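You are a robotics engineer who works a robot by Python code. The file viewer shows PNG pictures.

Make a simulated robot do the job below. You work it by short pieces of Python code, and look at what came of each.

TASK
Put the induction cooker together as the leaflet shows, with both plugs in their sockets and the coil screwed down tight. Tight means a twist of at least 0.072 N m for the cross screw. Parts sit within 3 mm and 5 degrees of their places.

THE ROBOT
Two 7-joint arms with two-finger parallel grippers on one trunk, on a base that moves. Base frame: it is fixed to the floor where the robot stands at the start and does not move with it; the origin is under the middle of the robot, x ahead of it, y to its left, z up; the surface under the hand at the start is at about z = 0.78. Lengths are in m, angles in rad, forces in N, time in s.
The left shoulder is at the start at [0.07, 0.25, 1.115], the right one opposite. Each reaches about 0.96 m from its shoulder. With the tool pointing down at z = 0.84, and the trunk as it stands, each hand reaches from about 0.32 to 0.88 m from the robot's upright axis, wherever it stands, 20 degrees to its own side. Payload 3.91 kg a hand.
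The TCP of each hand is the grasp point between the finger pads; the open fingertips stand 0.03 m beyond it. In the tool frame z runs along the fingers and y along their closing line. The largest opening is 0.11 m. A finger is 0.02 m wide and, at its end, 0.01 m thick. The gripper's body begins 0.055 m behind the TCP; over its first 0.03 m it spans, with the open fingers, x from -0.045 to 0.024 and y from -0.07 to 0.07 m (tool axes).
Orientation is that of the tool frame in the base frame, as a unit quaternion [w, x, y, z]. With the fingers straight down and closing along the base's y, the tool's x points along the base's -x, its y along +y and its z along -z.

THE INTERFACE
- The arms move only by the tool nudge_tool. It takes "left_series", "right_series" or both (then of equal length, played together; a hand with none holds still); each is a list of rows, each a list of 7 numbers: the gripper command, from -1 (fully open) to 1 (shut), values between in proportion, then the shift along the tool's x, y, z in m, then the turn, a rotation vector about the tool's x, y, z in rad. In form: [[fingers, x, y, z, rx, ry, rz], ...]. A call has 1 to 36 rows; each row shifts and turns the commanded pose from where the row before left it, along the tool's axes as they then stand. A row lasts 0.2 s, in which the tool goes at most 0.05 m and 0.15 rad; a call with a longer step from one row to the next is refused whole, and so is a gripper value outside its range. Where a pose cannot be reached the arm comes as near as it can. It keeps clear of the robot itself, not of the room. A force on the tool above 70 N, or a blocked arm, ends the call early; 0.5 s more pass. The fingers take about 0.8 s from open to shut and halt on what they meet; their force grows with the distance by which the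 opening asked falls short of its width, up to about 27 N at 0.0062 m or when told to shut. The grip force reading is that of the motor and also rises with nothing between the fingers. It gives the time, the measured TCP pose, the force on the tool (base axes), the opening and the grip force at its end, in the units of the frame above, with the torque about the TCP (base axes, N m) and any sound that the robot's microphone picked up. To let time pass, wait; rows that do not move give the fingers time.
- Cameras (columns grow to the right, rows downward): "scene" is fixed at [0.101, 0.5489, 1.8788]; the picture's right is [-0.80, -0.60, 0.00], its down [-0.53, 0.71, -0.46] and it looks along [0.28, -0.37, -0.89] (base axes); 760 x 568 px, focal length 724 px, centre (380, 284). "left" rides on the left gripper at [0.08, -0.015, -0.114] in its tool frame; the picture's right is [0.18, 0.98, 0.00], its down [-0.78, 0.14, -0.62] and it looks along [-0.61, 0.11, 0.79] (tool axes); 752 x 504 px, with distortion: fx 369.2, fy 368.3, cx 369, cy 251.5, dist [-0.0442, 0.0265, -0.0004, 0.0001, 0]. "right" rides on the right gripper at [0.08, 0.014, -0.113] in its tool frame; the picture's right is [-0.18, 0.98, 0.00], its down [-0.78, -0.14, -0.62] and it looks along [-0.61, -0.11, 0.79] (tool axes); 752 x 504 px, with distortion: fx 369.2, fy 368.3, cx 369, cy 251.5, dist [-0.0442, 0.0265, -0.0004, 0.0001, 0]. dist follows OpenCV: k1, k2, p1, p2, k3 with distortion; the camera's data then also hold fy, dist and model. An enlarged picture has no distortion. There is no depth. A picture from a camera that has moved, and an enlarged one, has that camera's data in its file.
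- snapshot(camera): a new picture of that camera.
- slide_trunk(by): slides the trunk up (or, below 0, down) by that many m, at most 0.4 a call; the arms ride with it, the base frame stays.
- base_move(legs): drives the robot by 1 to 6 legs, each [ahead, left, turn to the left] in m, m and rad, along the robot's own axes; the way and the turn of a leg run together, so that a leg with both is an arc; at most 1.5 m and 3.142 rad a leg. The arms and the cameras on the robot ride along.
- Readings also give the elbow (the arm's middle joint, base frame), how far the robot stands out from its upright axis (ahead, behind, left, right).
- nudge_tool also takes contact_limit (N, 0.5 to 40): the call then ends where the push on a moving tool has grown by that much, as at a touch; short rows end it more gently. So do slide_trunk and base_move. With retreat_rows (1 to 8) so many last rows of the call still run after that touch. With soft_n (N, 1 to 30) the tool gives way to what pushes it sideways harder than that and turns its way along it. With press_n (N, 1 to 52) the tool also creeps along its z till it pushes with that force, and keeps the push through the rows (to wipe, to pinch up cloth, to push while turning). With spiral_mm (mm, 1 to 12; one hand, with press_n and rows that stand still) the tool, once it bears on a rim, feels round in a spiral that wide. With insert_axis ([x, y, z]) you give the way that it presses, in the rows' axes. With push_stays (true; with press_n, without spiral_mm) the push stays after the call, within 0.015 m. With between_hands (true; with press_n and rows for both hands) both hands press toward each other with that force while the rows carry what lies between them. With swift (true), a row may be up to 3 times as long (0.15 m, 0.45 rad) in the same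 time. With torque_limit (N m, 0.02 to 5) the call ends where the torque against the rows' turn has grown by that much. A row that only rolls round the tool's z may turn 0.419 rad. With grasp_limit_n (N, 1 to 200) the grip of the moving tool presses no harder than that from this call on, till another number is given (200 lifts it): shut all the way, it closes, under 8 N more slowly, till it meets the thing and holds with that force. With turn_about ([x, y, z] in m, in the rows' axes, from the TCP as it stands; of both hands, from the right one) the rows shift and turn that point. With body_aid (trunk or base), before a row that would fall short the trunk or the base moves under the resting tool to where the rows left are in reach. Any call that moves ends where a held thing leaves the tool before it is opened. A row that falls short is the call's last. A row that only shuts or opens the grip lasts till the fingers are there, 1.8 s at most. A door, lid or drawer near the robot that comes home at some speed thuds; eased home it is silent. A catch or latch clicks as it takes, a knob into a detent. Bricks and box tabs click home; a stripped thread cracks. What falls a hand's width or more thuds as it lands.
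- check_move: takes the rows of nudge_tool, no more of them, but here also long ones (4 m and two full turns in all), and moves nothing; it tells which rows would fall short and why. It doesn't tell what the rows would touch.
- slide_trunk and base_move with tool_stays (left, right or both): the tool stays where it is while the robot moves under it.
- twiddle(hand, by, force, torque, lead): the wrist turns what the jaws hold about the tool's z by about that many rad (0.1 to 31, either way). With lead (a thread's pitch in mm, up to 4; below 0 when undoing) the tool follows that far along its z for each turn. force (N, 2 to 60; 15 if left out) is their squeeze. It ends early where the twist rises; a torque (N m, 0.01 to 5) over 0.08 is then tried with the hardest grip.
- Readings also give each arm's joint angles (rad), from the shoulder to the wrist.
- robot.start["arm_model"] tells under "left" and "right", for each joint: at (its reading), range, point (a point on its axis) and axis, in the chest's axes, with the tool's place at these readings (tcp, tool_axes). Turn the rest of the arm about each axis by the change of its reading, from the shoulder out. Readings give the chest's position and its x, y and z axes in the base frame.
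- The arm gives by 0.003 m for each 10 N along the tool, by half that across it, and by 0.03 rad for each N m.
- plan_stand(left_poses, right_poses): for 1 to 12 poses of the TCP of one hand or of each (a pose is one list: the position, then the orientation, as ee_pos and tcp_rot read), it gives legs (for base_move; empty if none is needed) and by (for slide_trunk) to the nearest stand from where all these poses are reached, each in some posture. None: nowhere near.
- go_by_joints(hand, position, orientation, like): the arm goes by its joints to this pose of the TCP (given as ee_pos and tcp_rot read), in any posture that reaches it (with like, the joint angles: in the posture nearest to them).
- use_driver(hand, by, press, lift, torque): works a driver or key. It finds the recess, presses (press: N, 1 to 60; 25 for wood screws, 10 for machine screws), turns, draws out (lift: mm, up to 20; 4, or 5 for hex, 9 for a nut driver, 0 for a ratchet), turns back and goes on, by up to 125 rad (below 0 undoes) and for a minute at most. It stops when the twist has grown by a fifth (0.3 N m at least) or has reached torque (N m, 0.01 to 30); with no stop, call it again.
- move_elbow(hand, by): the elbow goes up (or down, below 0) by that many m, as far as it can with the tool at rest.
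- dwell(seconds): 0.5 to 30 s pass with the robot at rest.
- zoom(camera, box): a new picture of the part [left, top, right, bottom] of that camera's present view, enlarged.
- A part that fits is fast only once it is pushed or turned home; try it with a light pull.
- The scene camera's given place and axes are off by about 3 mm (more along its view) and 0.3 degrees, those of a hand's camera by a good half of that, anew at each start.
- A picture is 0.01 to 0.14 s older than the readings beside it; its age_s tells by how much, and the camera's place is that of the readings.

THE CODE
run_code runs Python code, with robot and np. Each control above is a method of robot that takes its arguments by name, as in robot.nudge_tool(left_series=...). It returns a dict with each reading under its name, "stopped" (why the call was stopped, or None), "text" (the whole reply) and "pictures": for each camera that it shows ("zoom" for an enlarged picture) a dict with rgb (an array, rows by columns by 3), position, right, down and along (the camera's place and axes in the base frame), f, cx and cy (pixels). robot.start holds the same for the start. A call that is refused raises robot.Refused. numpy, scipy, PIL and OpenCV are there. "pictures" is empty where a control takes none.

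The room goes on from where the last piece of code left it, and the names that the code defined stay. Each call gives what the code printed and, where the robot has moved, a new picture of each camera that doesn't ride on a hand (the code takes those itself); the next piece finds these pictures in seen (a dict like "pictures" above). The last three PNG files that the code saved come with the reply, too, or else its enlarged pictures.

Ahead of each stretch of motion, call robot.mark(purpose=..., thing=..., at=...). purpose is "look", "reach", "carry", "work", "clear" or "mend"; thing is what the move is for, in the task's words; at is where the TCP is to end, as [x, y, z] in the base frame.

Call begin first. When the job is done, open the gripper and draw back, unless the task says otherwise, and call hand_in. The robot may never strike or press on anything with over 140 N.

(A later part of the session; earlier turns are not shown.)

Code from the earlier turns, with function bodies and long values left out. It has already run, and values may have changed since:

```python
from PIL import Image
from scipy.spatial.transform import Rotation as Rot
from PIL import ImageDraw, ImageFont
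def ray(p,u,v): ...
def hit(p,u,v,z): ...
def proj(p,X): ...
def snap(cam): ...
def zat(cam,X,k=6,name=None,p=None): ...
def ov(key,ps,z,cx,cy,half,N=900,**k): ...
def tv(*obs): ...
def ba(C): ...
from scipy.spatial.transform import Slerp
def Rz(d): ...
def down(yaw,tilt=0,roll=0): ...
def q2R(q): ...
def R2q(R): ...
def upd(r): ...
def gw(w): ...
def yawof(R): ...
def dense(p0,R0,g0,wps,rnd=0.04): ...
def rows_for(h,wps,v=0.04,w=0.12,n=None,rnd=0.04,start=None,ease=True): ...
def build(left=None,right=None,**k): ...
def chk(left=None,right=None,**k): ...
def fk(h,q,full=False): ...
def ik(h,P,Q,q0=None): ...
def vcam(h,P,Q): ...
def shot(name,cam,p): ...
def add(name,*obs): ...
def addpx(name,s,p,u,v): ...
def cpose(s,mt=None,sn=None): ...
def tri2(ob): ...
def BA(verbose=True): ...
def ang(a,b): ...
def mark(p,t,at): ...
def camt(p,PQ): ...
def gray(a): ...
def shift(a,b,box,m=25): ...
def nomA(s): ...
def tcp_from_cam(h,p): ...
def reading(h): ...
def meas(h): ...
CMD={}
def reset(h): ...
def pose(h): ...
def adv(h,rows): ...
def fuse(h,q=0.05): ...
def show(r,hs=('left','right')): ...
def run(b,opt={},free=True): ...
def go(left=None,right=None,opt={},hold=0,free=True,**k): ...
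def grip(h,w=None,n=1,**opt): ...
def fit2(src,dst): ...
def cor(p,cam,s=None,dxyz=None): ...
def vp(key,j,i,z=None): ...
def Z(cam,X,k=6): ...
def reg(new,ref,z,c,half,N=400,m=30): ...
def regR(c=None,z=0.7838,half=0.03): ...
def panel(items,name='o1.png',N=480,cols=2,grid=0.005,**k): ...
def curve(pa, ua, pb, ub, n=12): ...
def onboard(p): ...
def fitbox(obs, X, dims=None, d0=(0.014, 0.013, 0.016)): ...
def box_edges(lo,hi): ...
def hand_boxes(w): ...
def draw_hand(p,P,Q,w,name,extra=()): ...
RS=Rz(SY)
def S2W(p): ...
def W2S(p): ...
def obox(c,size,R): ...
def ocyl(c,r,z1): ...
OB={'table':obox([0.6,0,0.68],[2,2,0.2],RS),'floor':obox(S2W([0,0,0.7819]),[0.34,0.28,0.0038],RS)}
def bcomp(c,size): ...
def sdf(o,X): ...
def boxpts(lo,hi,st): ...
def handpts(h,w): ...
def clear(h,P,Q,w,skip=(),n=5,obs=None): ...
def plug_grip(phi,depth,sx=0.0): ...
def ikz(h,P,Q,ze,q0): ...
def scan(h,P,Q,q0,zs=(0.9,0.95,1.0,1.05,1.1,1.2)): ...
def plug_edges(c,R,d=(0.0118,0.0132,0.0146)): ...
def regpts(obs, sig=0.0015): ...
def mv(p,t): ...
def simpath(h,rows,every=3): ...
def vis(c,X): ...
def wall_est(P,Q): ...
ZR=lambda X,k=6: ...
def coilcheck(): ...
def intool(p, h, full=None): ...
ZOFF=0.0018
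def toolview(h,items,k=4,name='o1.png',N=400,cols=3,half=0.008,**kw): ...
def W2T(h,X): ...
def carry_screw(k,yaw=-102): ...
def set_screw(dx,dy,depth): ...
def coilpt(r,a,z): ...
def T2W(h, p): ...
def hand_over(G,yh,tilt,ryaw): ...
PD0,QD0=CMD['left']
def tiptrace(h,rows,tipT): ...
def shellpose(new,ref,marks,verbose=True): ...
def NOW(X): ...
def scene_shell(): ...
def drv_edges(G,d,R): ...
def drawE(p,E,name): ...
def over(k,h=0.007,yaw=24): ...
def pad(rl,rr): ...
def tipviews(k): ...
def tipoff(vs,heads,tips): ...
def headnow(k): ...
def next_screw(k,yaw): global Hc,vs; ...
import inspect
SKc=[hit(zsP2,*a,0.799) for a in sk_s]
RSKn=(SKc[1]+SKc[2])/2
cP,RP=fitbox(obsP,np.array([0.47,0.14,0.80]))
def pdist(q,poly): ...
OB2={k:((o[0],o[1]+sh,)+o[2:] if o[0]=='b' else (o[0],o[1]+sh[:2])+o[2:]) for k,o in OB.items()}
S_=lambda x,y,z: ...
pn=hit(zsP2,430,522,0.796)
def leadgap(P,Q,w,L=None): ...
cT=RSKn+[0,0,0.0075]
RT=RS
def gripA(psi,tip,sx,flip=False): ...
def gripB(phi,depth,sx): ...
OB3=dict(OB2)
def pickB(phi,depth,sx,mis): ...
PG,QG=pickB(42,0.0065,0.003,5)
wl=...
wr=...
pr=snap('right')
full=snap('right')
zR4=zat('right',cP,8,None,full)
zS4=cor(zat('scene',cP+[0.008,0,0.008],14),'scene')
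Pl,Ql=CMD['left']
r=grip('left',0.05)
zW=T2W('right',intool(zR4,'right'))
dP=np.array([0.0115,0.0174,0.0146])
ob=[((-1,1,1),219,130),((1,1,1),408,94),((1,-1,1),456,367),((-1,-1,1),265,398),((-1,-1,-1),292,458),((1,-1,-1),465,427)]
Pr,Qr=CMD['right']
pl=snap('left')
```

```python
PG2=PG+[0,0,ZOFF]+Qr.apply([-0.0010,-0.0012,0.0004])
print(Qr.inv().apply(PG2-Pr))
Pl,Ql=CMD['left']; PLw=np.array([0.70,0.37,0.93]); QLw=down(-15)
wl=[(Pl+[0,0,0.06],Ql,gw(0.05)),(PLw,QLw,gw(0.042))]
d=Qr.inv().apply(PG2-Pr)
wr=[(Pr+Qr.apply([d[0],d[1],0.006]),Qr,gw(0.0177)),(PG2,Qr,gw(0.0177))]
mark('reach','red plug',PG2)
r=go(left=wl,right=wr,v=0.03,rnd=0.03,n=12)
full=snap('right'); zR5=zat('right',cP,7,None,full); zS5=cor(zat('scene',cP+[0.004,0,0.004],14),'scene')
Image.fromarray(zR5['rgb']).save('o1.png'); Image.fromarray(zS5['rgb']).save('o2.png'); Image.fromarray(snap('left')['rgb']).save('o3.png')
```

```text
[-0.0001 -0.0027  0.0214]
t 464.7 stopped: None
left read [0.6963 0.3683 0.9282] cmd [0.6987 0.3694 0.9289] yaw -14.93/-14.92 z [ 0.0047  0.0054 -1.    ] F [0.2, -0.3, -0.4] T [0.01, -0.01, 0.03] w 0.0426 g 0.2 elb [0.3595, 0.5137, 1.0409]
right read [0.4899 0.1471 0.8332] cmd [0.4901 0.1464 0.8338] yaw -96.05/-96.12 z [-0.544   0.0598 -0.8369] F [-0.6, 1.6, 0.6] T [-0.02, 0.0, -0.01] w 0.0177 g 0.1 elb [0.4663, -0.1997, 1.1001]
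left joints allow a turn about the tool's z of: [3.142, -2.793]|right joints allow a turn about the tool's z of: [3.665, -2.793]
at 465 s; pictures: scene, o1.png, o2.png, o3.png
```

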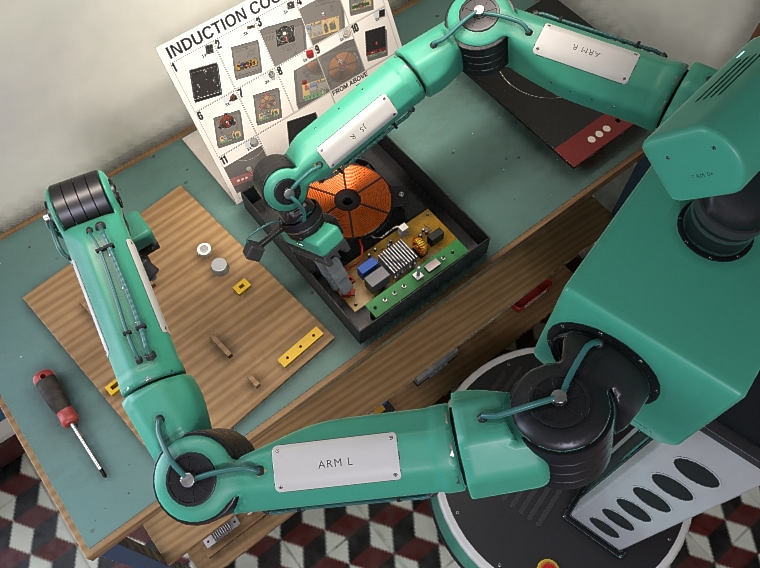

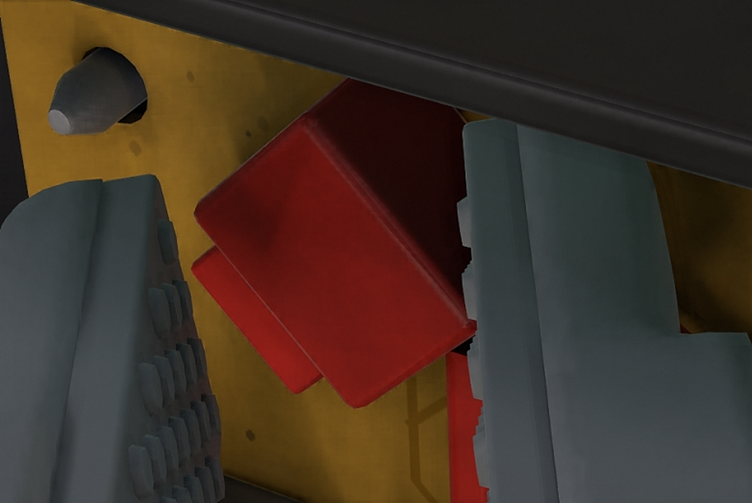

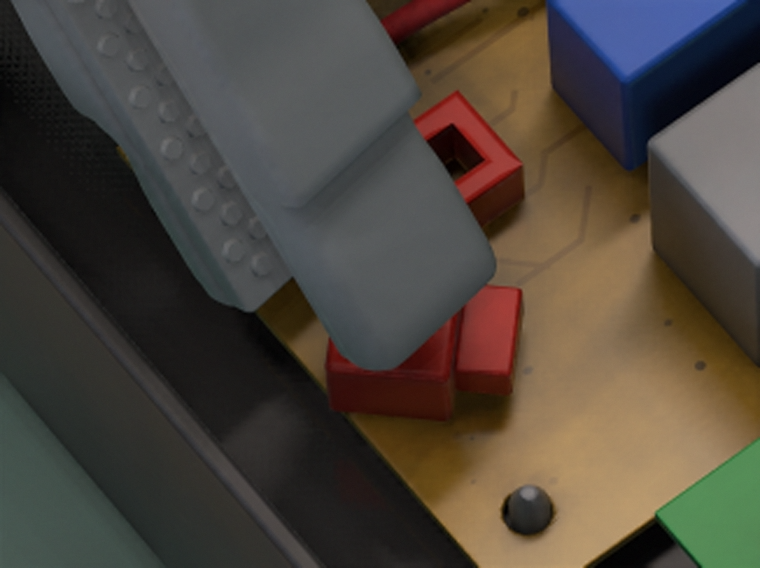

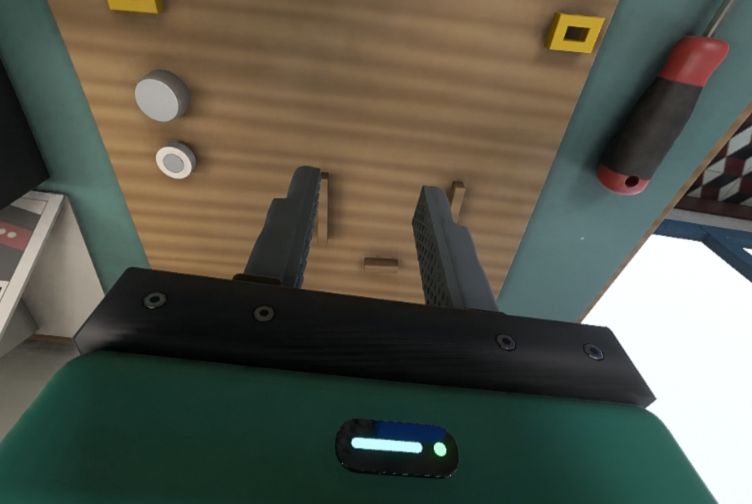

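```python
zW=T2W('right',intool(zR5,'right')); zW=mv(zW,-Qr.apply([-0.0003,-0.0013,-0.0003]))
print(hit(zS5,458,92,0.799),hit(zS5,523,166,0.799),SKc[:2], hit(zS5,525,493,0.796),pn)
tx,ty,tz=0.0031/0.00575,0.0059/0.0087,0.0141/0.0073
obsP2=[(zW,(-1,1,-1),193,210),(zW,(-1,1,1),307,117),(zW,(-1,-1,1),477,325),(zW,(-1,-1,-1),355,410),(zW,(-tx,ty,-tz),190,267),(zW,(-tx,-ty,-tz),298,395),
(zS5,(-1,1,1),327,372),(zS5,(-1,1,-1),453,380),(zS5,(1,1,-1),452,421),(zS5,(1,1,1),331,411),(zS5,(-tx,-ty,-tz),523,288),(zS5,(-tx,ty,-tz),513,377),(zS5,(tx,ty,-tz),512,395)]
cP2,RP2=fitbox(obsP2,cP,dims=dP)
print('in shell',RS.inv().apply(cP2-RSKn),(RS.inv()*RP2).as_matrix().round(3))
Pr,Qr=CMD['right']
draw_hand(zS5,Pr-[0,0,ZOFF],Qr,0.0177,'o1.png',plug_edges(cP2,RP2,dP))
for s in [(1,1,1),(1,1,-1),(1,-1,1),(1,-1,-1),(tx,ty,-tz),(tx,-ty,-tz)]: print(s,cP2+RP2.apply(np.array(s)*dP/2))
zL5=cor(zat('left',cP+[0.004,0,0.004],7),'left') if False else None
zS6=cor(zat('scene',cP+[0.02,-0.02,0.004],7),'scene'); Image.fromarray(zS6['rgb']).save('o2.png')
```

```text
[0.4835 0.1185 0.799 ] [0.471  0.1217 0.799 ] [array([0.4835, 0.1185, 0.799 ]), array([0.4711, 0.1217, 0.799 ])] [0.445 0.155 0.796] [0.4446 0.1549 0.796 ]
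rms 0.2319456745317412 c [0.4704 0.1467 0.7954] dims [0.014 0.013 0.016]
lead [ 0.0212 -0.0037 -0.9998] across [-0.5186  0.8549 -0.0142] up [0.8547 0.5188 0.0162]
in shell [-0.0135  0.0146 -0.0036] [[ 0.021 -0.72   0.694]
 [ 0.002  0.694  0.72 ]
 [-1.    -0.014  0.016]]
(1, 1, 1) [0.4722 0.1579 0.7896]
(1, 1, -1) [0.4598 0.1504 0.7894]
(1, -1, 1) [0.4813 0.1431 0.7899]
(1, -1, -1) [0.4688 0.1355 0.7896]
(0.5391304347826087, 0.67816091954023, -1.9315068493150684) [0.4553 0.1445 0.792 ]
(0.5391304347826087, -0.67816091954023, -1.9315068493150684) [0.4615 0.1344 0.7921]
at 465 s; pictures: o1.png, o2.png
```

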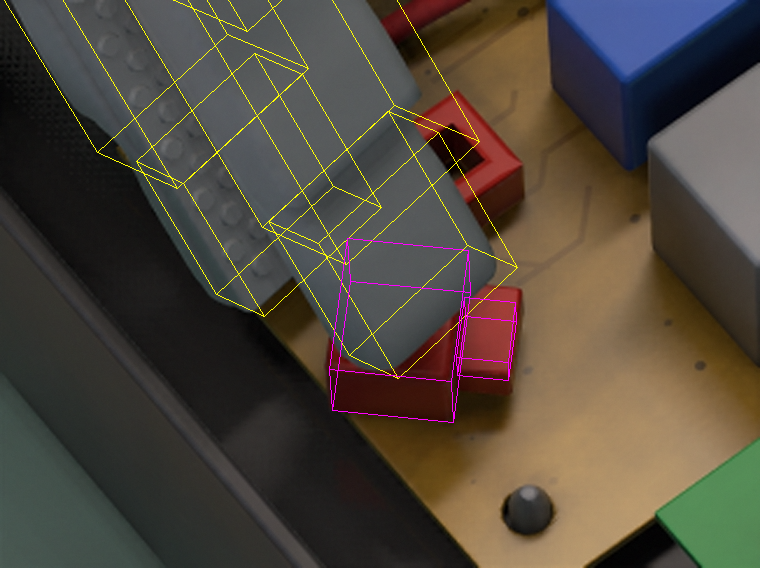

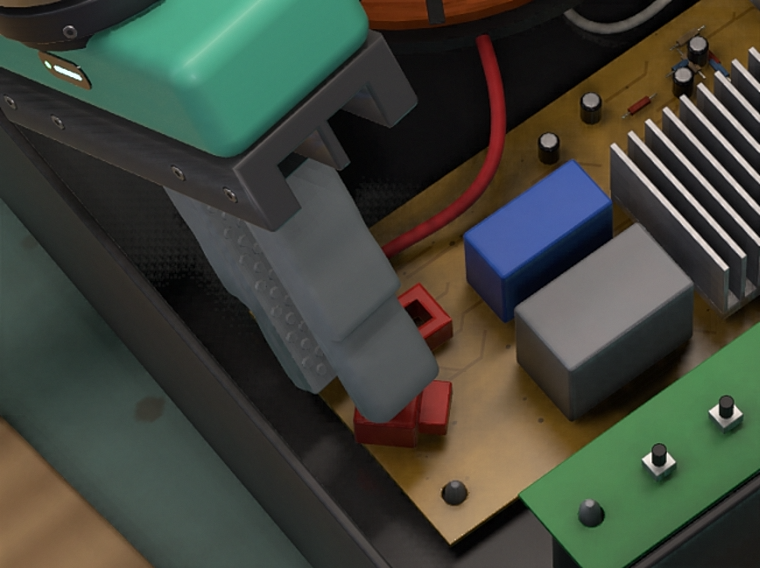

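```python
def fr(x,z): x=np.array(x,float);z=np.array(z,float); return Rot.from_matrix(np.array([x,np.cross(z,x),z]).T)
def gripU(tipx,sy=0.0):   # right: along +lead, closing along the plug's up axis
    return np.array([tipx-0.03,sy,-0.0034]), fr([0,1,0],[1,0,0])
def gripL(psi,gap,tipx,flip):
    f=np.radians(psi); a=np.array([-np.sin(f),0,-np.cos(f)]); n=np.array([np.cos(f),0,-np.sin(f)])  # n: toward the lead side
    s=np.array([tipx,0,0.0073])@n+gap+0.010; u=np.array([0.0065,0,-0.0060])@a
    return s*n+(u-0.03)*a, fr(n*(-1 if flip else 1),a)
def HOpose(az,lean,c):
    f=np.radians(lean); h=np.array([np.cos(np.radians(az)),np.sin(np.radians(az)),0])
    x=np.sin(f)*h+[0,0,-np.cos(f)]; z=np.cos(f)*h+[0,0,np.sin(f)]; return np.array(c,float),fr(x,z)
pU,qU=gripU(0.0005)
PU,QU=cP2+RP2.apply(pU),RP2*qU; print('pick',PU,yawof(QU),clear('right',PU,QU,0.028,obs=OB3,n=4))
def longrows(h,wps):
    P,Q=CMD[h]; rows=[]
    for P2,Q2,g in wps:
        rows.append([g]+list(map(float,Q.inv().apply(P2-P)))+list(map(float,(Q.inv()*Q2).as_rotvec()))); P,Q=P2,Q2
    return rows
for az,lean,gap in[(60,55,0.002),(60,55,-0.004),(45,55,0.002),(75,55,0.002)]:
    c,R=HOpose(az,lean,[0.49,0.115,0.875]); pL,qL=gripL(22,gap,0.0005,True)
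    PRh,QRh=c+R.apply(pU),R*qU; PLh,QLh=c+R.apply(pL),R*qL
    print(az,lean,gap,'R',clear('right',PRh,QRh,0.028,obs=OB3,n=1),'L',clear('left',PLh,QLh,0.028,obs=OB3,n=1),QLh.apply([1,0,0]).round(2),QRh.apply([1,0,0]).round(2))
    rr=longrows('right',[(CMD['right'][0]+[0,0,0.05],CMD['right'][1],gw(0.021)),(PRh,QRh,gw(0.021)),(PRh,QRh,gw(0.021)),(PRh,QRh,gw(0.021))])
    rl=longrows('left',[(CMD['left'][0],CMD['left'][1],gw(0.025)),(PLh-QLh.apply([0,0,0.1]),QLh,gw(0.025)),(PLh-QLh.apply([0,0,0.02]),QLh,gw(0.025)),(PLh,QLh,gw(0.0175))])
    print(robot.check_move(left_series=rl,right_series=rr)['text'])
```

```text
pick [0.4669 0.1451 0.8248] -58.75497266002498 [(-0.5, 'fing', 'gray'), (4.3, 'fing', 'mb'), (5.8, 'fing', 'rsock'), (6.9, 'fing', 'wL')]
60 55 0.002 R [(38.3, 'fing', 'blue')] L [(37.2, 'fing', 'tabL')] [-0.27 -0.47  0.84] [-0.87  0.5   0.  ]
every row is in reach
60 55 -0.004 R [(38.3, 'fing', 'blue')] L [(42.4, 'fing', 'pinL')] [-0.27 -0.47  0.84] [-0.87  0.5   0.  ]
every row is in reach
45 55 0.002 R [(16.4, 'body', 'shaft')] L [(37.7, 'fing', 'pinL')] [-0.39 -0.39  0.84] [-0.71  0.71 -0.  ]
every row is in reach
75 55 0.002 R [(38.3, 'fing', 'blue')] L [(37.7, 'fing', 'tabL')] [-0.14 -0.53  0.84] [-0.97  0.26 -0.  ]
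every row is in reach
at 465 s; pictures: scene
```

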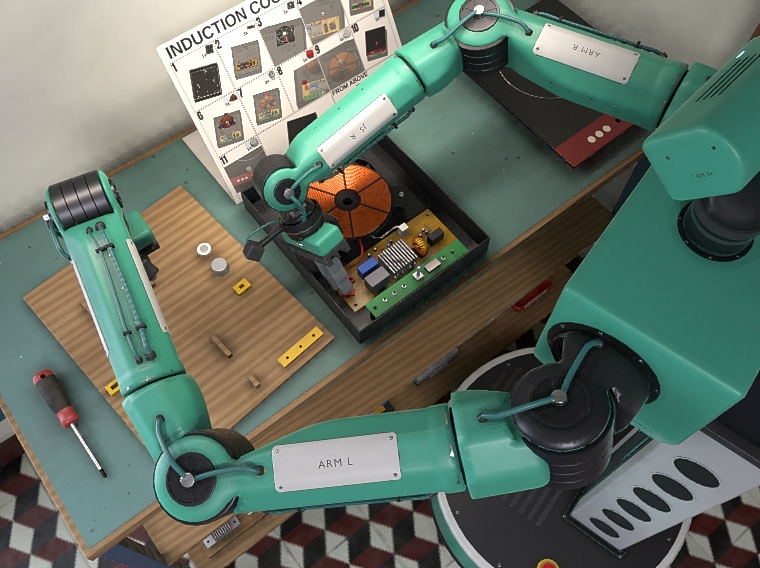

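```python
pU,qU=gripU(0.0005,0.0015)
PU,QU=cP2+RP2.apply(pU),RP2*qU; print('pick',clear('right',PU,QU,0.0265,obs=OB3,n=4))
az,lean=65,55
cH,RH=HOpose(az,lean,[0.49,0.115,0.872]); pL,qL=gripL(22,0.002,0.0005,True); print(pL)
PRh,QRh=cH+RH.apply(pU),RH*qU; PLh,QLh=cH+RH.apply(pL),RH*qL
PLp,QLp=cT+RT.apply(pL),RT*qL
print('place',clear('left',PLp,QLp,0.0215,obs=OB3,n=4), clear('right',PRh,QRh,0.03,obs=OB3,n=3))
Pr,Qr=CMD['right']
wr=[(Pr-Qr.apply([0,0,0.02])+[0,0,0.008],Qr),(PU+[0,0,0.025],QU),(PU,QU),(PU+[0,0,0.035],QU),(PRh,QRh)]
simpath('right',rows_for('right',wr,v=0.02,rnd=0.005))
wl=[(PLh-QLh.apply([0,0,0.1]),QLh),(PLh,QLh)]
simpath('left',rows_for('left',wl,v=0.02,rnd=0.005))
simpath('left',rows_for('left',wl+[(PLp+[0,0,0.03],QLp),(PLp,QLp)],v=0.02,rnd=0.005))
rr=longrows('right',[(CMD['right'][0]+[0,0,0.05],CMD['right'][1],gw(0.021)),(PRh,QRh,gw(0.021)),(PRh,QRh,gw(0.021)),(PRh,QRh,gw(0.021))])
rl=longrows('left',[(CMD['left'][0],CMD['left'][1],gw(0.025)),(PLh-QLh.apply([0,0,0.1]),QLh,gw(0.025)),(PLh-QLh.apply([0,0,0.02]),QLh,gw(0.025)),(PRh-QRh.apply([0,0,0.06])-QLh.apply([0,0,0.0]),QLh,gw(0.0175))])
print(robot.check_move(left_series=rl,right_series=rr)['text'])
```

```text
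pick [(1.1, 'fing', 'gray'), (4.3, 'fing', 'mb'), (5.9, 'fing', 'pin'), (6.3, 'fing', 'rsock')]
[0.0191 0.     0.0213]
place [(0.7, 'fing', 'blue'), (1.9, 'fing', 'rsock'), (6.2, 'fing', 'mb'), (12.4, 'fing', 'floor')] [(34.4, 'fing', 'blue'), (36.8, 'fing', 'gray'), (40.0, 'body', 'coil')]
elbow z min/end 1.100 1.106 wall min/end 0.176 0.176 ikerr 0.00 [ 1.57  0.44 -1.92  2.11 -2.67  0.6  -0.41]
elbow z min/end 0.927 0.927 wall min/end 1.032 1.034 ikerr 0.00 [ 0.83  0.8  -0.9   1.78  2.04 -1.4   1.9 ]
elbow z min/end 0.927 0.964 wall min/end 0.969 0.969 ikerr 0.00 [ 1.12  0.52 -1.26  1.73  1.51 -1.94  0.95]
every row is in reach
at 465 s; pictures: scene
```

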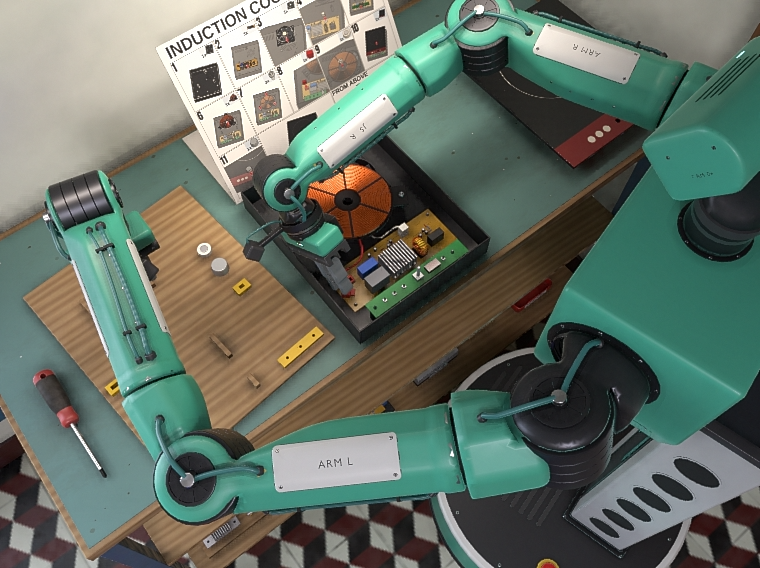

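```python
Pr,Qr=CMD['right']
dcor=np.array([0,0,ZOFF])+Qr.apply([-0.0003,-0.0013,-0.0003]); print(dcor)
Pa=PU+[0,0,0.0125]+dcor*[0.7,0.7,0]+[0,0,ZOFF]
wr=[(Pr-Qr.apply([0,0,0.018])+[0,0,0.004],Qr,gw(0.0177)),(Pa+[0,0,0.014],QU,gw(0.0265)),(Pa,QU,gw(0.0265))]
b=build(right=wr,v=0.015,rnd=0.008,w=0.1); P,Q=CMD['right']; mn=[]
for row in b['right_series']:
    P=P+Q.apply(row[1:4]);Q=Q*Rot.from_rotvec(row[4:7]); mn.append(clear('right',P-[0,0,ZOFF],Q,0.0265,obs=OB3,n=1)[0])
print(mn)
mark('mend','red plug',PU)
r=go(right=wr,v=0.015,rnd=0.008,w=0.1)
full=snap('right'); zR6=zat('right',cP2,6,None,full); zS6=cor(zat('scene',cP2+[0.0,0,0.006],12),'scene')
Pr,Qr=CMD['right']; zW=T2W('right',intool(zR6,'right'))
draw_hand(zS6,Pr-[0,0,ZOFF],Qr,0.0265,'o1.png',plug_edges(cP2,RP2,dP))
draw_hand(zW,Pr-[0,0,ZOFF],Qr,0.0265,'o2.png',plug_edges(cP2,RP2,dP))
```

```text
[-0.001  -0.0002  0.0028]
[(3.8, 'fing', 'rsock'), (13.9, 'fing', 'wL'), (13.1, 'fing', 'wL'), (12.0, 'fing', 'wL'), (11.3, 'fing', 'wL'), (10.9, 'fing', 'wL'), (11.1, 'fing', 'wL'), (11.6, 'fing', 'wL'), (10.4, 'fing', 'gray'), (8.6, 'fing', 'gray'), (7.3, 'fing', 'gray'), (6.6, 'fing', 'gray'), (6.6, 'fing', 'gray')]
t 467.7 stopped: None
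right read [0.4657 0.1466 0.8387] cmd [0.4658 0.1465 0.839 ] yaw -58.83/-58.78 z [ 0.0221 -0.0056 -0.9997] F [-0.3, 0.1, 0.0] T [-0.02, 0.02, -0.02] w 0.0253 g 0.0 elb [0.4619, -0.1954, 1.1802]
right joints allow a turn about the tool's z of: [3.665, -2.443]
at 468 s; pictures: scene, o1.png, o2.png
```

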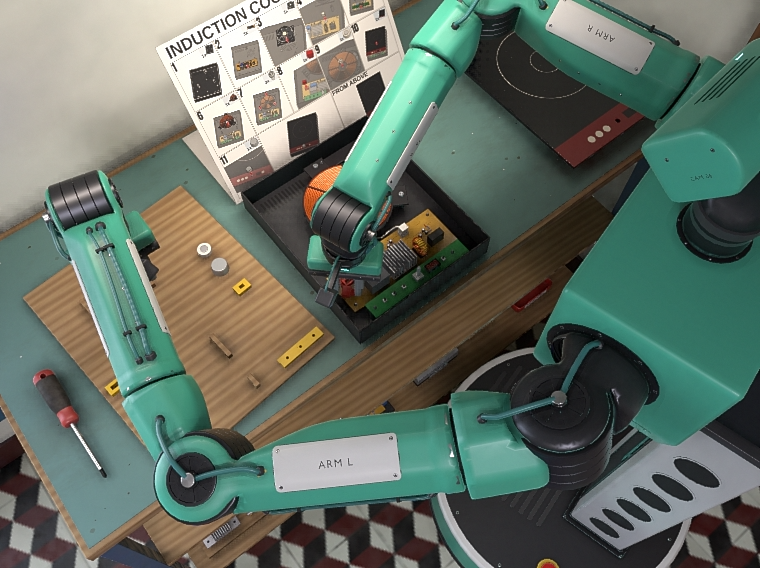

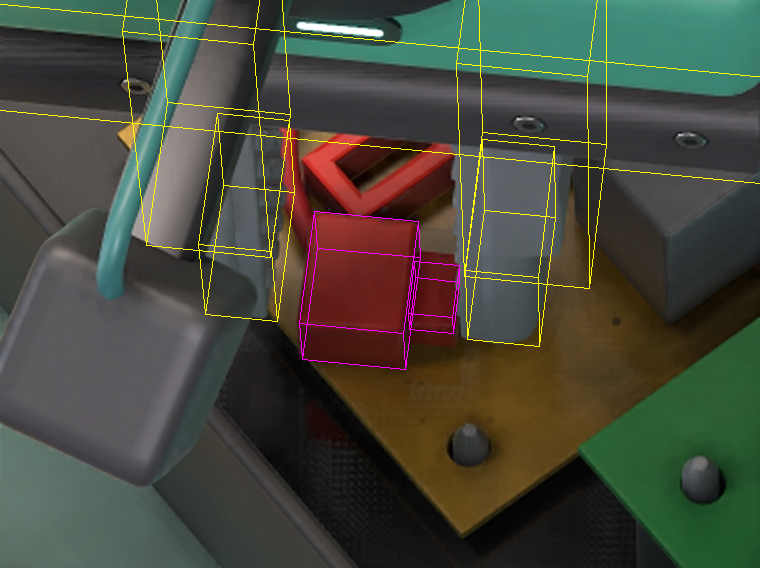

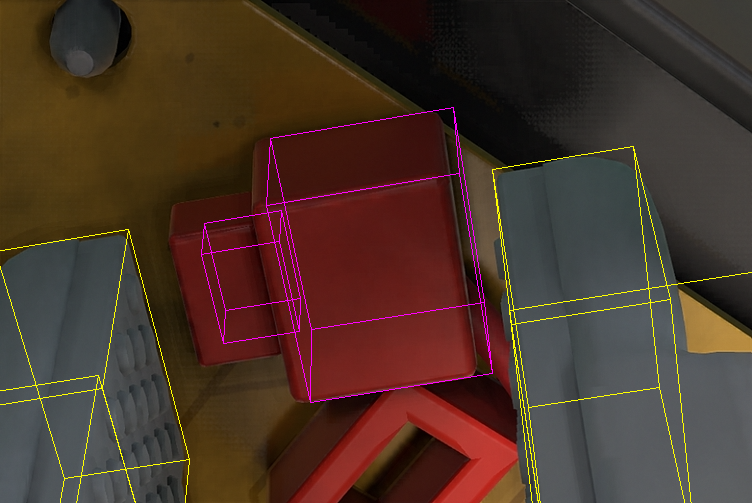

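```python
def resid(zW,ob,c,R,Q):
    E=[]
    for s,u,v in ob:
        X=c+R.apply(np.array(s)*dP/2); o,d=ray(zW,u,v); E.append(Q.inv().apply(o+((X-o)@d)*d-X))
    E=np.array(E); print(np.round(E*1000,2).tolist()); return E.mean(0)
e=resid(zW,[((-1,1,-1),252,207),((-1,1,1),443,178),((-1,-1,1),476,374),((-1,-1,-1),296,402),((1,1,1),441,111),((1,1,-1),256,141),((-tx,ty,-tz),168,236),((-tx,-ty,-tz),201,367)],cP2,RP2,Qr)
PU2=PU+[0,0,ZOFF]+Qr.apply([e[0],e[1],0]); d=Qr.inv().apply(PU2-Pr); print(e,d)
r=go(right=[(Pr+Qr.apply([d[0],d[1],0.003]),Qr),(PU2,Qr)],v=0.004,rnd=0.002,opt={'contact_limit':4})
full=snap('right'); zR7=zat('right',cP2,6,None,full); zS7=cor(zat('scene',cP2+[0.0,0,0.003],14),'scene')
Image.fromarray(zR7['rgb']).save('o1.png'); Image.fromarray(zS7['rgb']).save('o2.png')
```

```text
[[0.11, -1.07, -0.09], [-0.09, -1.28, -0.09], [0.18, -1.26, 0.06], [0.22, -1.1, -0.02], [-0.05, -1.03, -0.06], [0.08, -1.15, -0.11], [0.38, -1.47, -0.08], [0.39, -1.5, -0.05]]
[ 0.0002 -0.0012 -0.0001] [ 0.0001 -0.0012  0.0124]
t 469.1 stopped: None
right read [0.4661 0.1447 0.8258] cmd [0.4653 0.1456 0.8265] yaw -58.83/-58.81 z [ 0.0221 -0.0056 -0.9997] F [-0.4, -0.4, 0.8] T [-0.03, 0.03, 0.02] w 0.0253 g 0.0 elb [0.463, -0.1944, 1.1711]
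right joints allow a turn about the tool's z of: [3.665, -2.443]
at 469 s; pictures: scene, o1.png, o2.png
```

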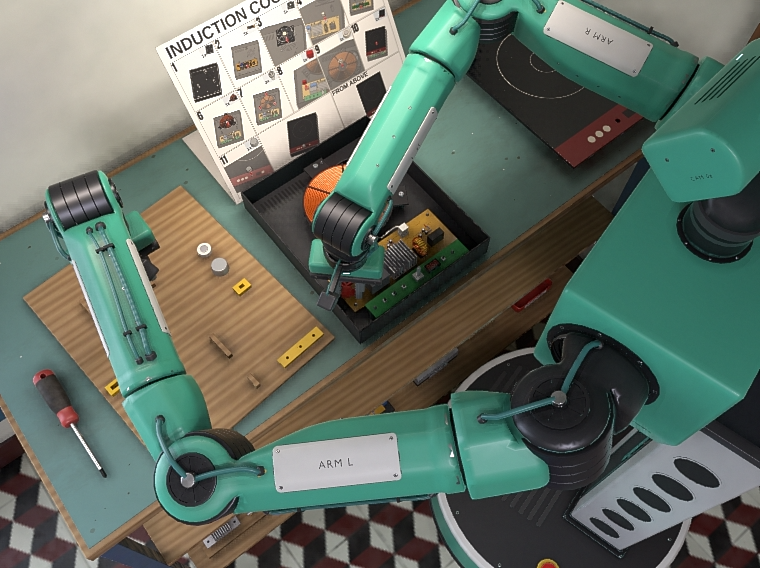

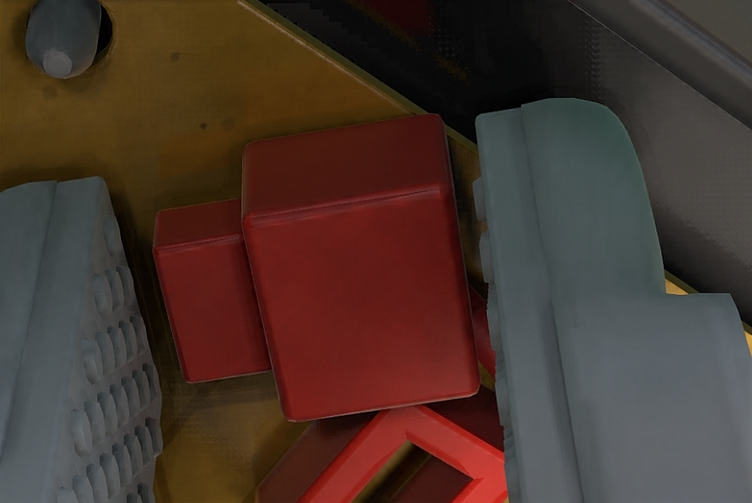

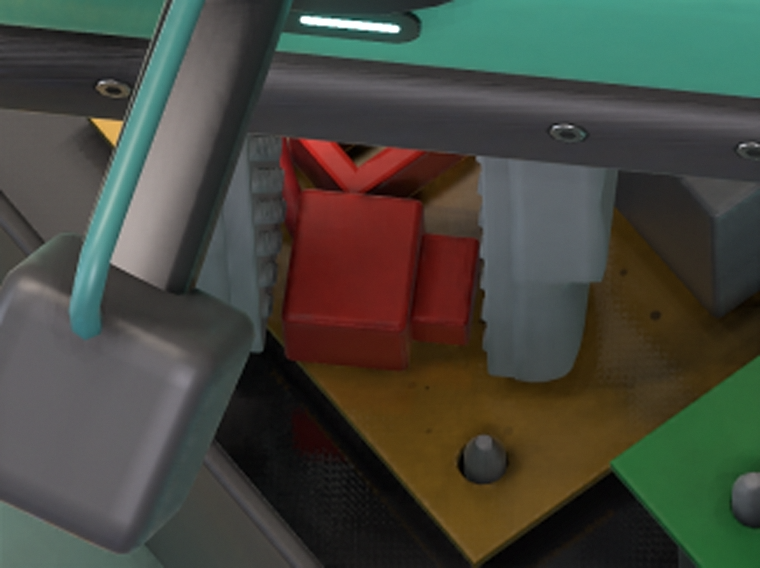

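```python
r=grip('right',None,grasp_limit_n=12)
full=snap('right'); zR8=zat('right',cP2,6,None,full); zS8=cor(zat('scene',cP2+[0.0,0,0.003],14),'scene')
Image.fromarray(zR8['rgb']).save('o1.png'); Image.fromarray(zS8['rgb']).save('o2.png')
```

```text
t 470.0 stopped: None
right read [0.4662 0.1451 0.8259] cmd [0.4653 0.1456 0.8265] yaw -58.83/-58.81 z [ 0.0211 -0.0073 -0.9997] F [0.4, 0.1, -0.4] T [0.03, 0.03, 0.02] w 0.0214 g 10.4 elb [0.464, -0.1948, 1.1685]
right joints allow a turn about the tool's z of: [3.665, -2.443]|left_mean force: [0.17, 0.26, 0.03]|right_mean force: [0.24, -0.1, -0.01]
at 470 s; pictures: scene, o1.png, o2.png
```

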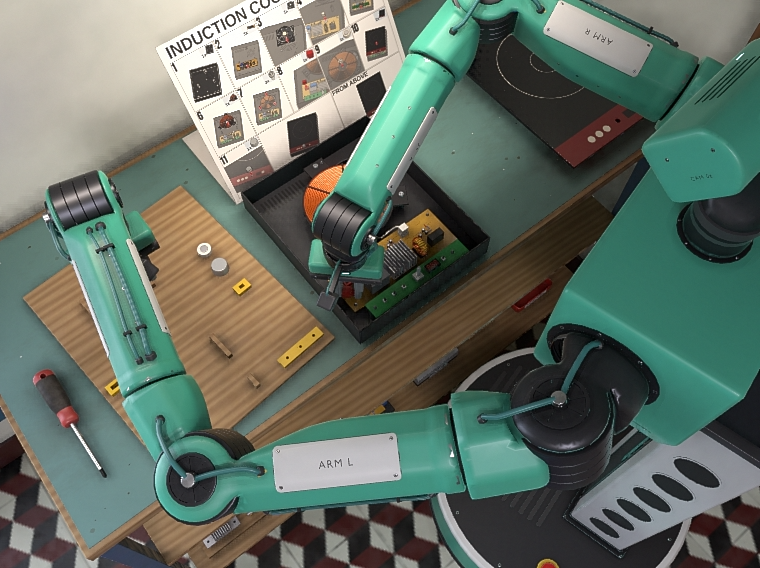

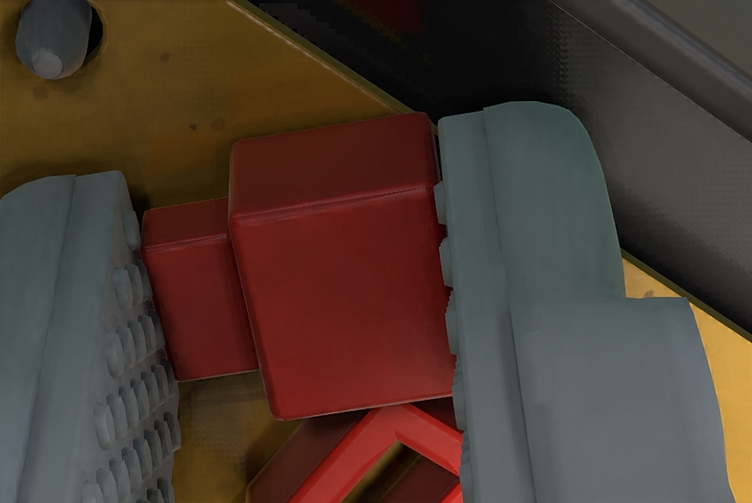

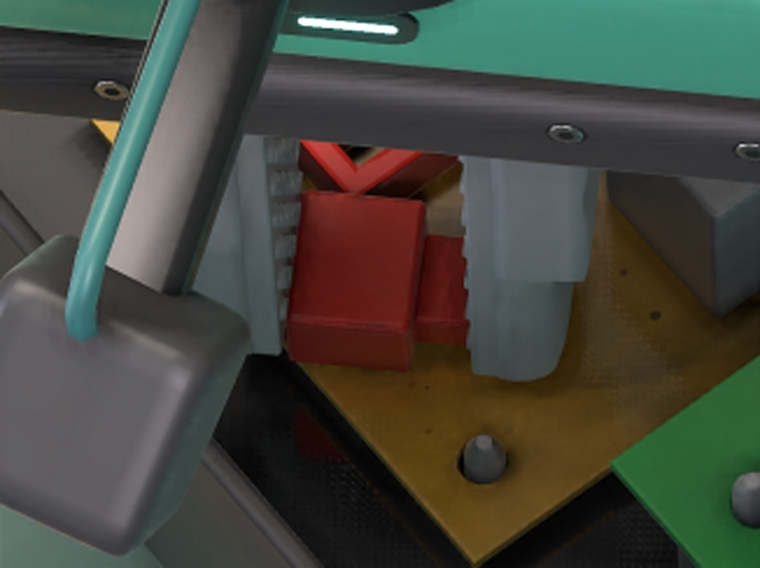

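```python
def pathclear(h,rows,w,obs):
    P,Q=CMD[h]; mn=[]
    for row in rows:
        P=P+Q.apply(row[1:4]);Q=Q*Rot.from_rotvec(row[4:7]); mn.append(clear(h,P-[0,0,ZOFF],Q,w,obs=obs,n=1)[0])
    print(h,mn)
OB4=dict(OB2); OB4['leaflet']=OB['leaflet']
Pr,Qr=CMD['right']; Pl,Ql=CMD['left']
wr=[(Pr+[0,0,0.045],Qr),(PRh+[0,0,ZOFF],QRh)]
wl=[(PLh-QLh.apply([0,0,0.10]),Slerp([0,1],Rot.concatenate([Ql,QLh]))(0.9),gw(0.028)),(PLh+[0,0,ZOFF]-QLh.apply([0,0,0.022]),QLh,gw(0.028))]
b=build(left=wl,right=wr,v=0.025,rnd=0.02,w=0.11); pathclear('right',b['right_series'],0.0214,OB4); pathclear('left',b['left_series'],0.028,OB4)
simpath('right',b['right_series']); simpath('left',b['left_series'])
c=chk(left=wl,right=wr,v=0.025,rnd=0.02,w=0.11)
print(np.round(np.c_[tiptrace('right',b['right_series'],np.array([0,0,0.03])),tiptrace('left',b['left_series'],np.array([0,0,0.03])),tiptrace('right',b['right_series'],np.array([0.1,0.014,-0.12])),tiptrace('left',b['left_series'],np.array([0.1,-0.014,-0.12]))],3))
```

```text
right [(4.5, 'fing', 'rsock'), (7.8, 'fing', 'gray'), (14.9, 'fing', 'gray'), (19.0, 'fing', 'gray'), (20.1, 'fing', 'gray'), (21.3, 'fing', 'gray'), (22.3, 'fing', 'gray'), (23.3, 'fing', 'gray'), (24.1, 'fing', 'gray'), (24.9, 'fing', 'gray'), (25.9, 'fing', 'gray'), (27.0, 'fing', 'gray'), (28.5, 'fing', 'gray'), (30.4, 'fing', 'gray'), (32.5, 'fing', 'gray'), (34.5, 'fing', 'blue'), (36.2, 'fing', 'blue'), (37.4, 'fing', 'blue'), (38.0, 'fing', 'blue')]
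left [(116.7, 'fing', 'table'), (115.8, 'fing', 'table'), (114.9, 'fing', 'table'), (114.2, 'fing', 'table'), (113.7, 'fing', 'table'), (113.6, 'fing', 'table'), (113.7, 'fing', 'table'), (114.0, 'fing', 'table'), (114.6, 'fing', 'table'), (113.8, 'fing', 'wL'), (104.8, 'fing', 'wL'), (96.4, 'fing', 'wL'), (89.1, 'fing', 'wL'), (83.1, 'fing', 'wL'), (75.3, 'fing', 'wL'), (60.5, 'fing', 'wL'), (48.1, 'fing', 'wL'), (45.5, 'fing', 'wL'), (46.1, 'fing', 'tabL')]
elbow z min/end 1.109 1.109 wall min/end 0.176 0.176 ikerr 0.00 [ 1.58  0.44 -1.92  2.12 -2.65  0.6  -0.4 ]
elbow z min/end 0.932 0.932 wall min/end 1.033 1.040 ikerr 0.00 [ 0.85  0.81 -0.88  1.76  2.07 -1.44  1.9 ]
rows 19
every row is in reach
[[0.466 0.146 0.803 0.693 0.365 0.899 0.423 0.239 0.952 0.596 0.375 1.051]
 [0.466 0.146 0.817 0.683 0.355 0.899 0.423 0.239 0.966 0.593 0.363 1.056]
 [0.467 0.143 0.834 0.67  0.343 0.9   0.423 0.237 0.982 0.589 0.349 1.062]
 [0.468 0.141 0.84  0.656 0.331 0.901 0.418 0.227 0.99  0.586 0.335 1.067]
 [0.47  0.14  0.842 0.643 0.319 0.901 0.41  0.217 0.994 0.583 0.323 1.072]
 [0.472 0.139 0.844 0.631 0.306 0.902 0.403 0.206 0.997 0.58  0.311 1.076]
 [0.473 0.137 0.846 0.618 0.294 0.903 0.396 0.195 0.999 0.578 0.3   1.08 ]
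 [0.475 0.136 0.848 0.606 0.282 0.904 0.389 0.182 1.    0.576 0.29  1.083]
 [0.477 0.134 0.85  0.593 0.269 0.906 0.383 0.17  1.    0.574 0.28  1.085]
 [0.479 0.132 0.852 0.581 0.256 0.907 0.377 0.157 0.999 0.572 0.272 1.087]
 [0.48  0.13  0.854 0.569 0.244 0.908 0.372 0.144 0.998 0.57  0.264 1.088]
 [0.482 0.128 0.856 0.558 0.231 0.91  0.367 0.13  0.996 0.568 0.258 1.089]
 [0.483 0.125 0.858 0.546 0.219 0.912 0.362 0.117 0.993 0.565 0.251 1.088]
 [0.484 0.123 0.861 0.535 0.206 0.913 0.358 0.104 0.989 0.562 0.246 1.087]
 [0.485 0.121 0.863 0.525 0.192 0.911 0.355 0.091 0.985 0.559 0.239 1.082]
 [0.486 0.119 0.866 0.516 0.173 0.9   0.352 0.078 0.98  0.553 0.224 1.07 ]
 [0.487 0.117 0.868 0.507 0.153 0.888 0.35  0.065 0.974 0.547 0.208 1.056]
 [0.488 0.115 0.87  0.502 0.141 0.88  0.349 0.057 0.97  0.544 0.198 1.046]
 [0.488 0.114 0.871 0.499 0.134 0.876 0.349 0.052 0.968 0.542 0.193 1.041]]
at 470 s; pictures: scene
```

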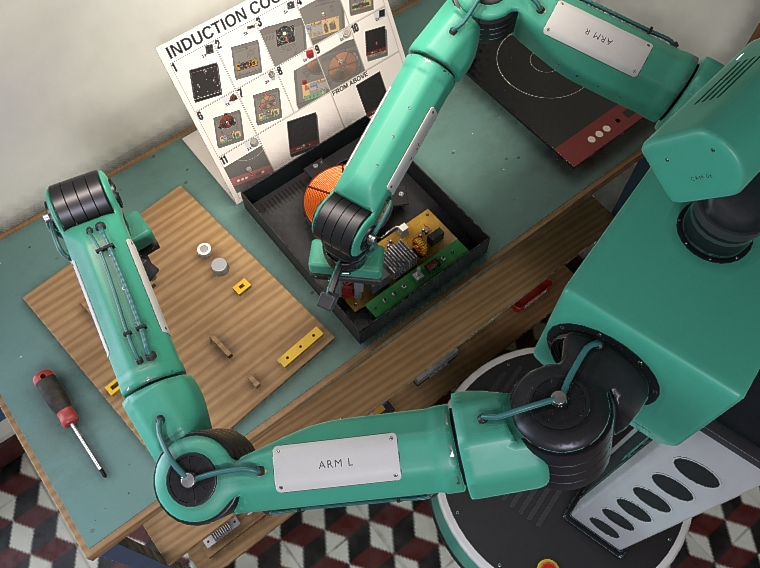

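```python
mark('mend','red plug',PRh)
r=go(left=wl,right=wr,v=0.025,rnd=0.02,w=0.11)
fl=snap('left'); fr_=snap('right')
zL9=zat('left',cH,5,None,fl); zR9=zat('right',cH,5,None,fr_); zS9=cor(zat('scene',cH,11),'scene')
Pr,Qr=CMD['right']; Pl,Ql=CMD['left']
zWl=T2W('left',intool(zL9,'left')); zWr=T2W('right',intool(zR9,'right'))
Image.fromarray(zL9['rgb']).save('o1.png'); Image.fromarray(zR9['rgb']).save('o2.png'); Image.fromarray(zS9['rgb']).save('o3.png')
```

```text
t 474.8 stopped: None
left read [0.5077 0.1586 0.8914] cmd [0.509  0.1579 0.8916] yaw 64.85/64.92 z [-0.358  -0.7596 -0.543 ] F [0.0, 0.6, 0.2] T [-0.03, 0.01, 0.0] w 0.0276 g 0.1 elb [0.3013, 0.5542, 0.9866]
right read [0.4771 0.0912 0.8879] cmd [0.4776 0.0917 0.8879] yaw -24.80/-24.95 z [ 0.3474  0.744  -0.5707] F [-0.3, 0.6, -0.1] T [-0.04, 0.02, -0.04] w 0.0214 g 10.6 elb [0.44, -0.4049, 1.1103]
left joints allow a turn about the tool's z of: [5.061, -1.571]|right joints allow a turn about the tool's z of: [4.887, -2.967]
at 475 s; pictures: scene, o1.png, o2.png, o3.png
```

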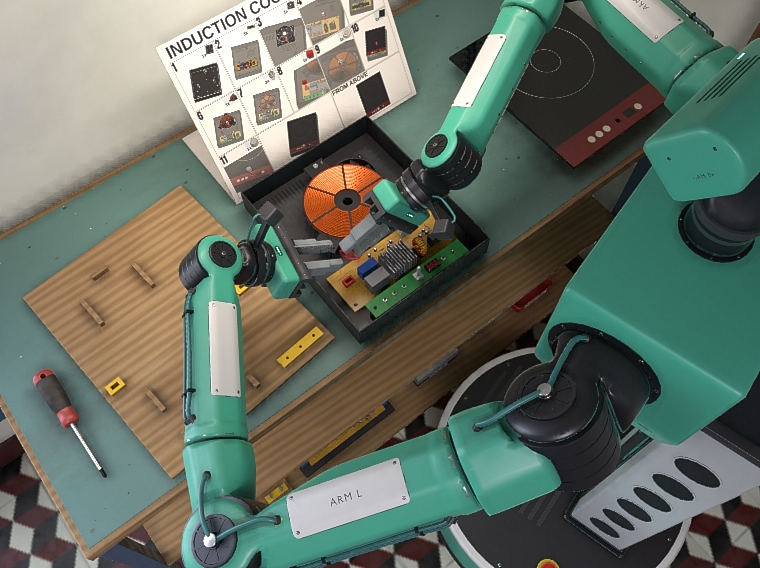

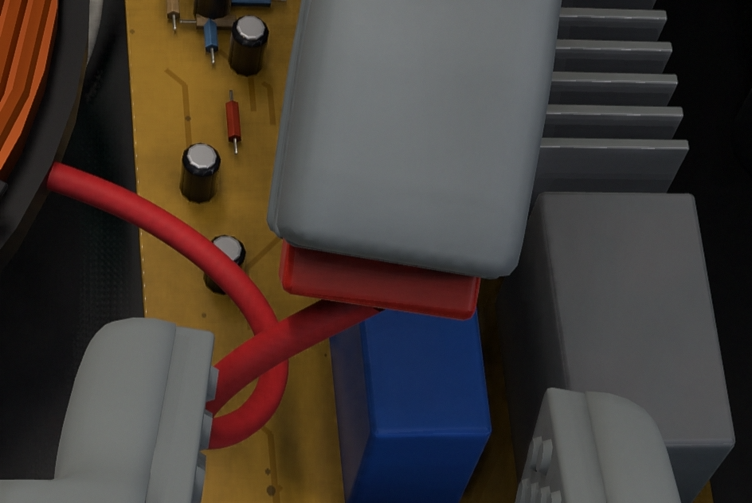

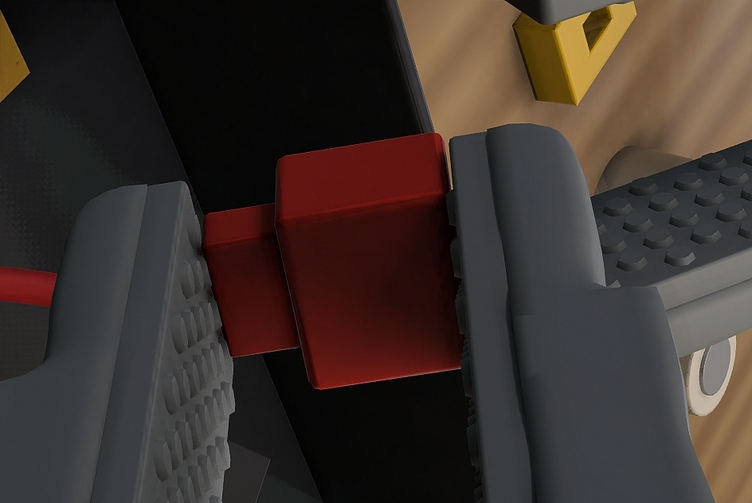

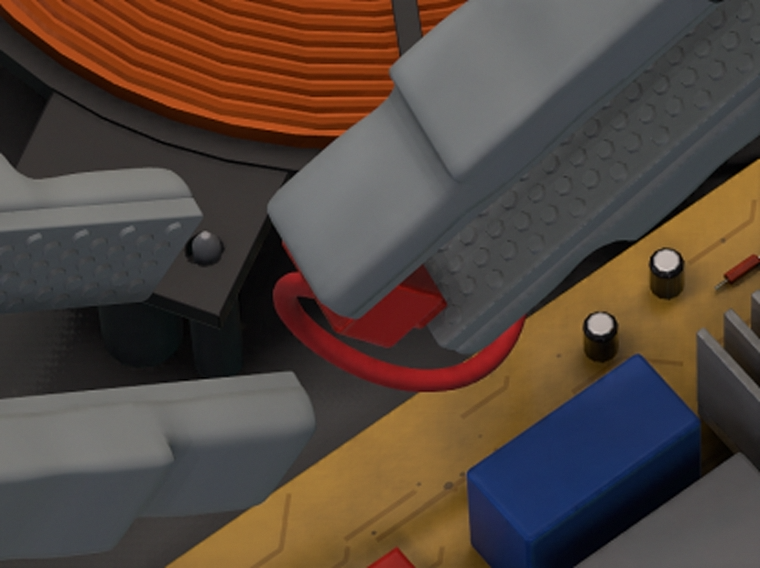

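```python
Rn=Qr*qU.inv(); cn=Pr-[0,0,ZOFF]-Rn.apply(pU)
eR=resid(zWr,[((-1,1,-1),274,222),((-1,1,1),447,194),((1,1,1),442,132),((1,1,-1),277,156),((-1,-1,-1),311,391),((-tx,ty,-tz),205,250),((-tx,-ty,-tz),231,358),((tx,ty,-tz),204,213)],cn,Rn,Rn)
eL=resid(zWl,[((1,-1,1),280,291),((1,1,1),475,320)],cn,Rn,Rn)
eS=resid(zS9,[((1,1,-1),390,349),((1,1,1),333,330),((tx,ty,-tz),425,327),((-tx,ty,-tz),445,303)],cn,Rn,Rn)
def ov(p,name,hands,extra):
    im=Image.fromarray(p['rgb']); d=ImageDraw.Draw(im)
    for P,Q,w in hands:
        for lo,hi in [hand_boxes(w)[0],hand_boxes(w)[2]]:
            for a,b in box_edges(lo,hi):
                uv=proj(p,P+Q.apply(np.array([a,b]))); d.line([tuple(x) for x in uv],fill=(255,255,0))
    for a,b in extra:
        uv=proj(p,np.array([a,b])); d.line([tuple(x) for x in uv],fill=(255,0,255))
    im.save(name)
def red_edges(c,R):
    d=dP/2; E=box_edges(-d,d)+box_edges([-0.0031,-0.0059,-0.0143],[0.0031,0.0059,-d[2]])
    return [(c+R.apply(a),c+R.apply(b)) for a,b in E]
hs=[(Pr-[0,0,ZOFF],Qr,0.0214),(Pl-[0,0,ZOFF],Ql,0.0276)]
ov(zWl,'o1.png',hs,red_edges(cn,Rn)); ov(zWr,'o2.png',hs,red_edges(cn,Rn)); ov(zS9,'o3.png',hs,red_edges(cn,Rn))
ps=[(305,288),(285,290),(295,325),(350,362),(430,378),(490,362),(515,325)]
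for u,v in [(370,314),(330,322),(280,343),(225,380),(215,435),(262,412),(276,355),(240,290)]:
    zs=np.arange(0.80,0.89,0.0003); e=[pdist(np.array(proj(zS9,hit(zWl,u,v,z))).ravel()[:2],ps) for z in zs]
    e=np.array(e); idx=[i for i in range(1,len(e)-1) if e[i]<e[i-1] and e[i]<=e[i+1] and e[i]<12]
    print((u,v),[(np.round(Rn.inv().apply(hit(zWl,u,v,zs[i])-cn)*1000).tolist(),round(e[i])) for i in idx])
```

```text
[[0.16, 0.34, -0.12], [0.18, 0.35, -0.01], [0.19, 0.39, 0.04], [0.29, 0.65, -0.16], [0.23, 0.42, -0.28], [0.08, 0.19, -0.11], [0.33, 0.63, -0.32], [0.15, 0.49, -0.52]]
[[-1.37, 0.47, -0.04], [-1.68, 1.06, 0.08]]
[[-0.46, 0.19, -0.3], [-0.38, -0.22, -0.03], [-1.46, 0.14, -0.67], [-0.23, -0.29, 0.07]]
(370, 314) [([7.0, 4.0, -39.0], 0), ([5.0, 0.0, 8.0], 4)]
(330, 322) [([9.0, -0.0, -47.0], 0), ([7.0, -3.0, 3.0], 9)]
(280, 343) [([13.0, -5.0, -56.0], 0), ([10.0, -7.0, -5.0], 8)]
(225, 380) [([20.0, -11.0, -65.0], 0), ([15.0, -12.0, -13.0], 0)]
(215, 435) [([25.0, -12.0, -47.0], 0), ([21.0, -12.0, -20.0], 0)]
(262, 412) [([21.0, -7.0, -42.0], 0), ([17.0, -8.0, -10.0], 0)]
(276, 355) [([15.0, -6.0, -55.0], 0), ([11.0, -7.0, -6.0], 2)]
(240, 290) [([8.0, -11.0, -64.0], 3)]
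at 475 s; pictures: o1.png, o2.png, o3.png
```

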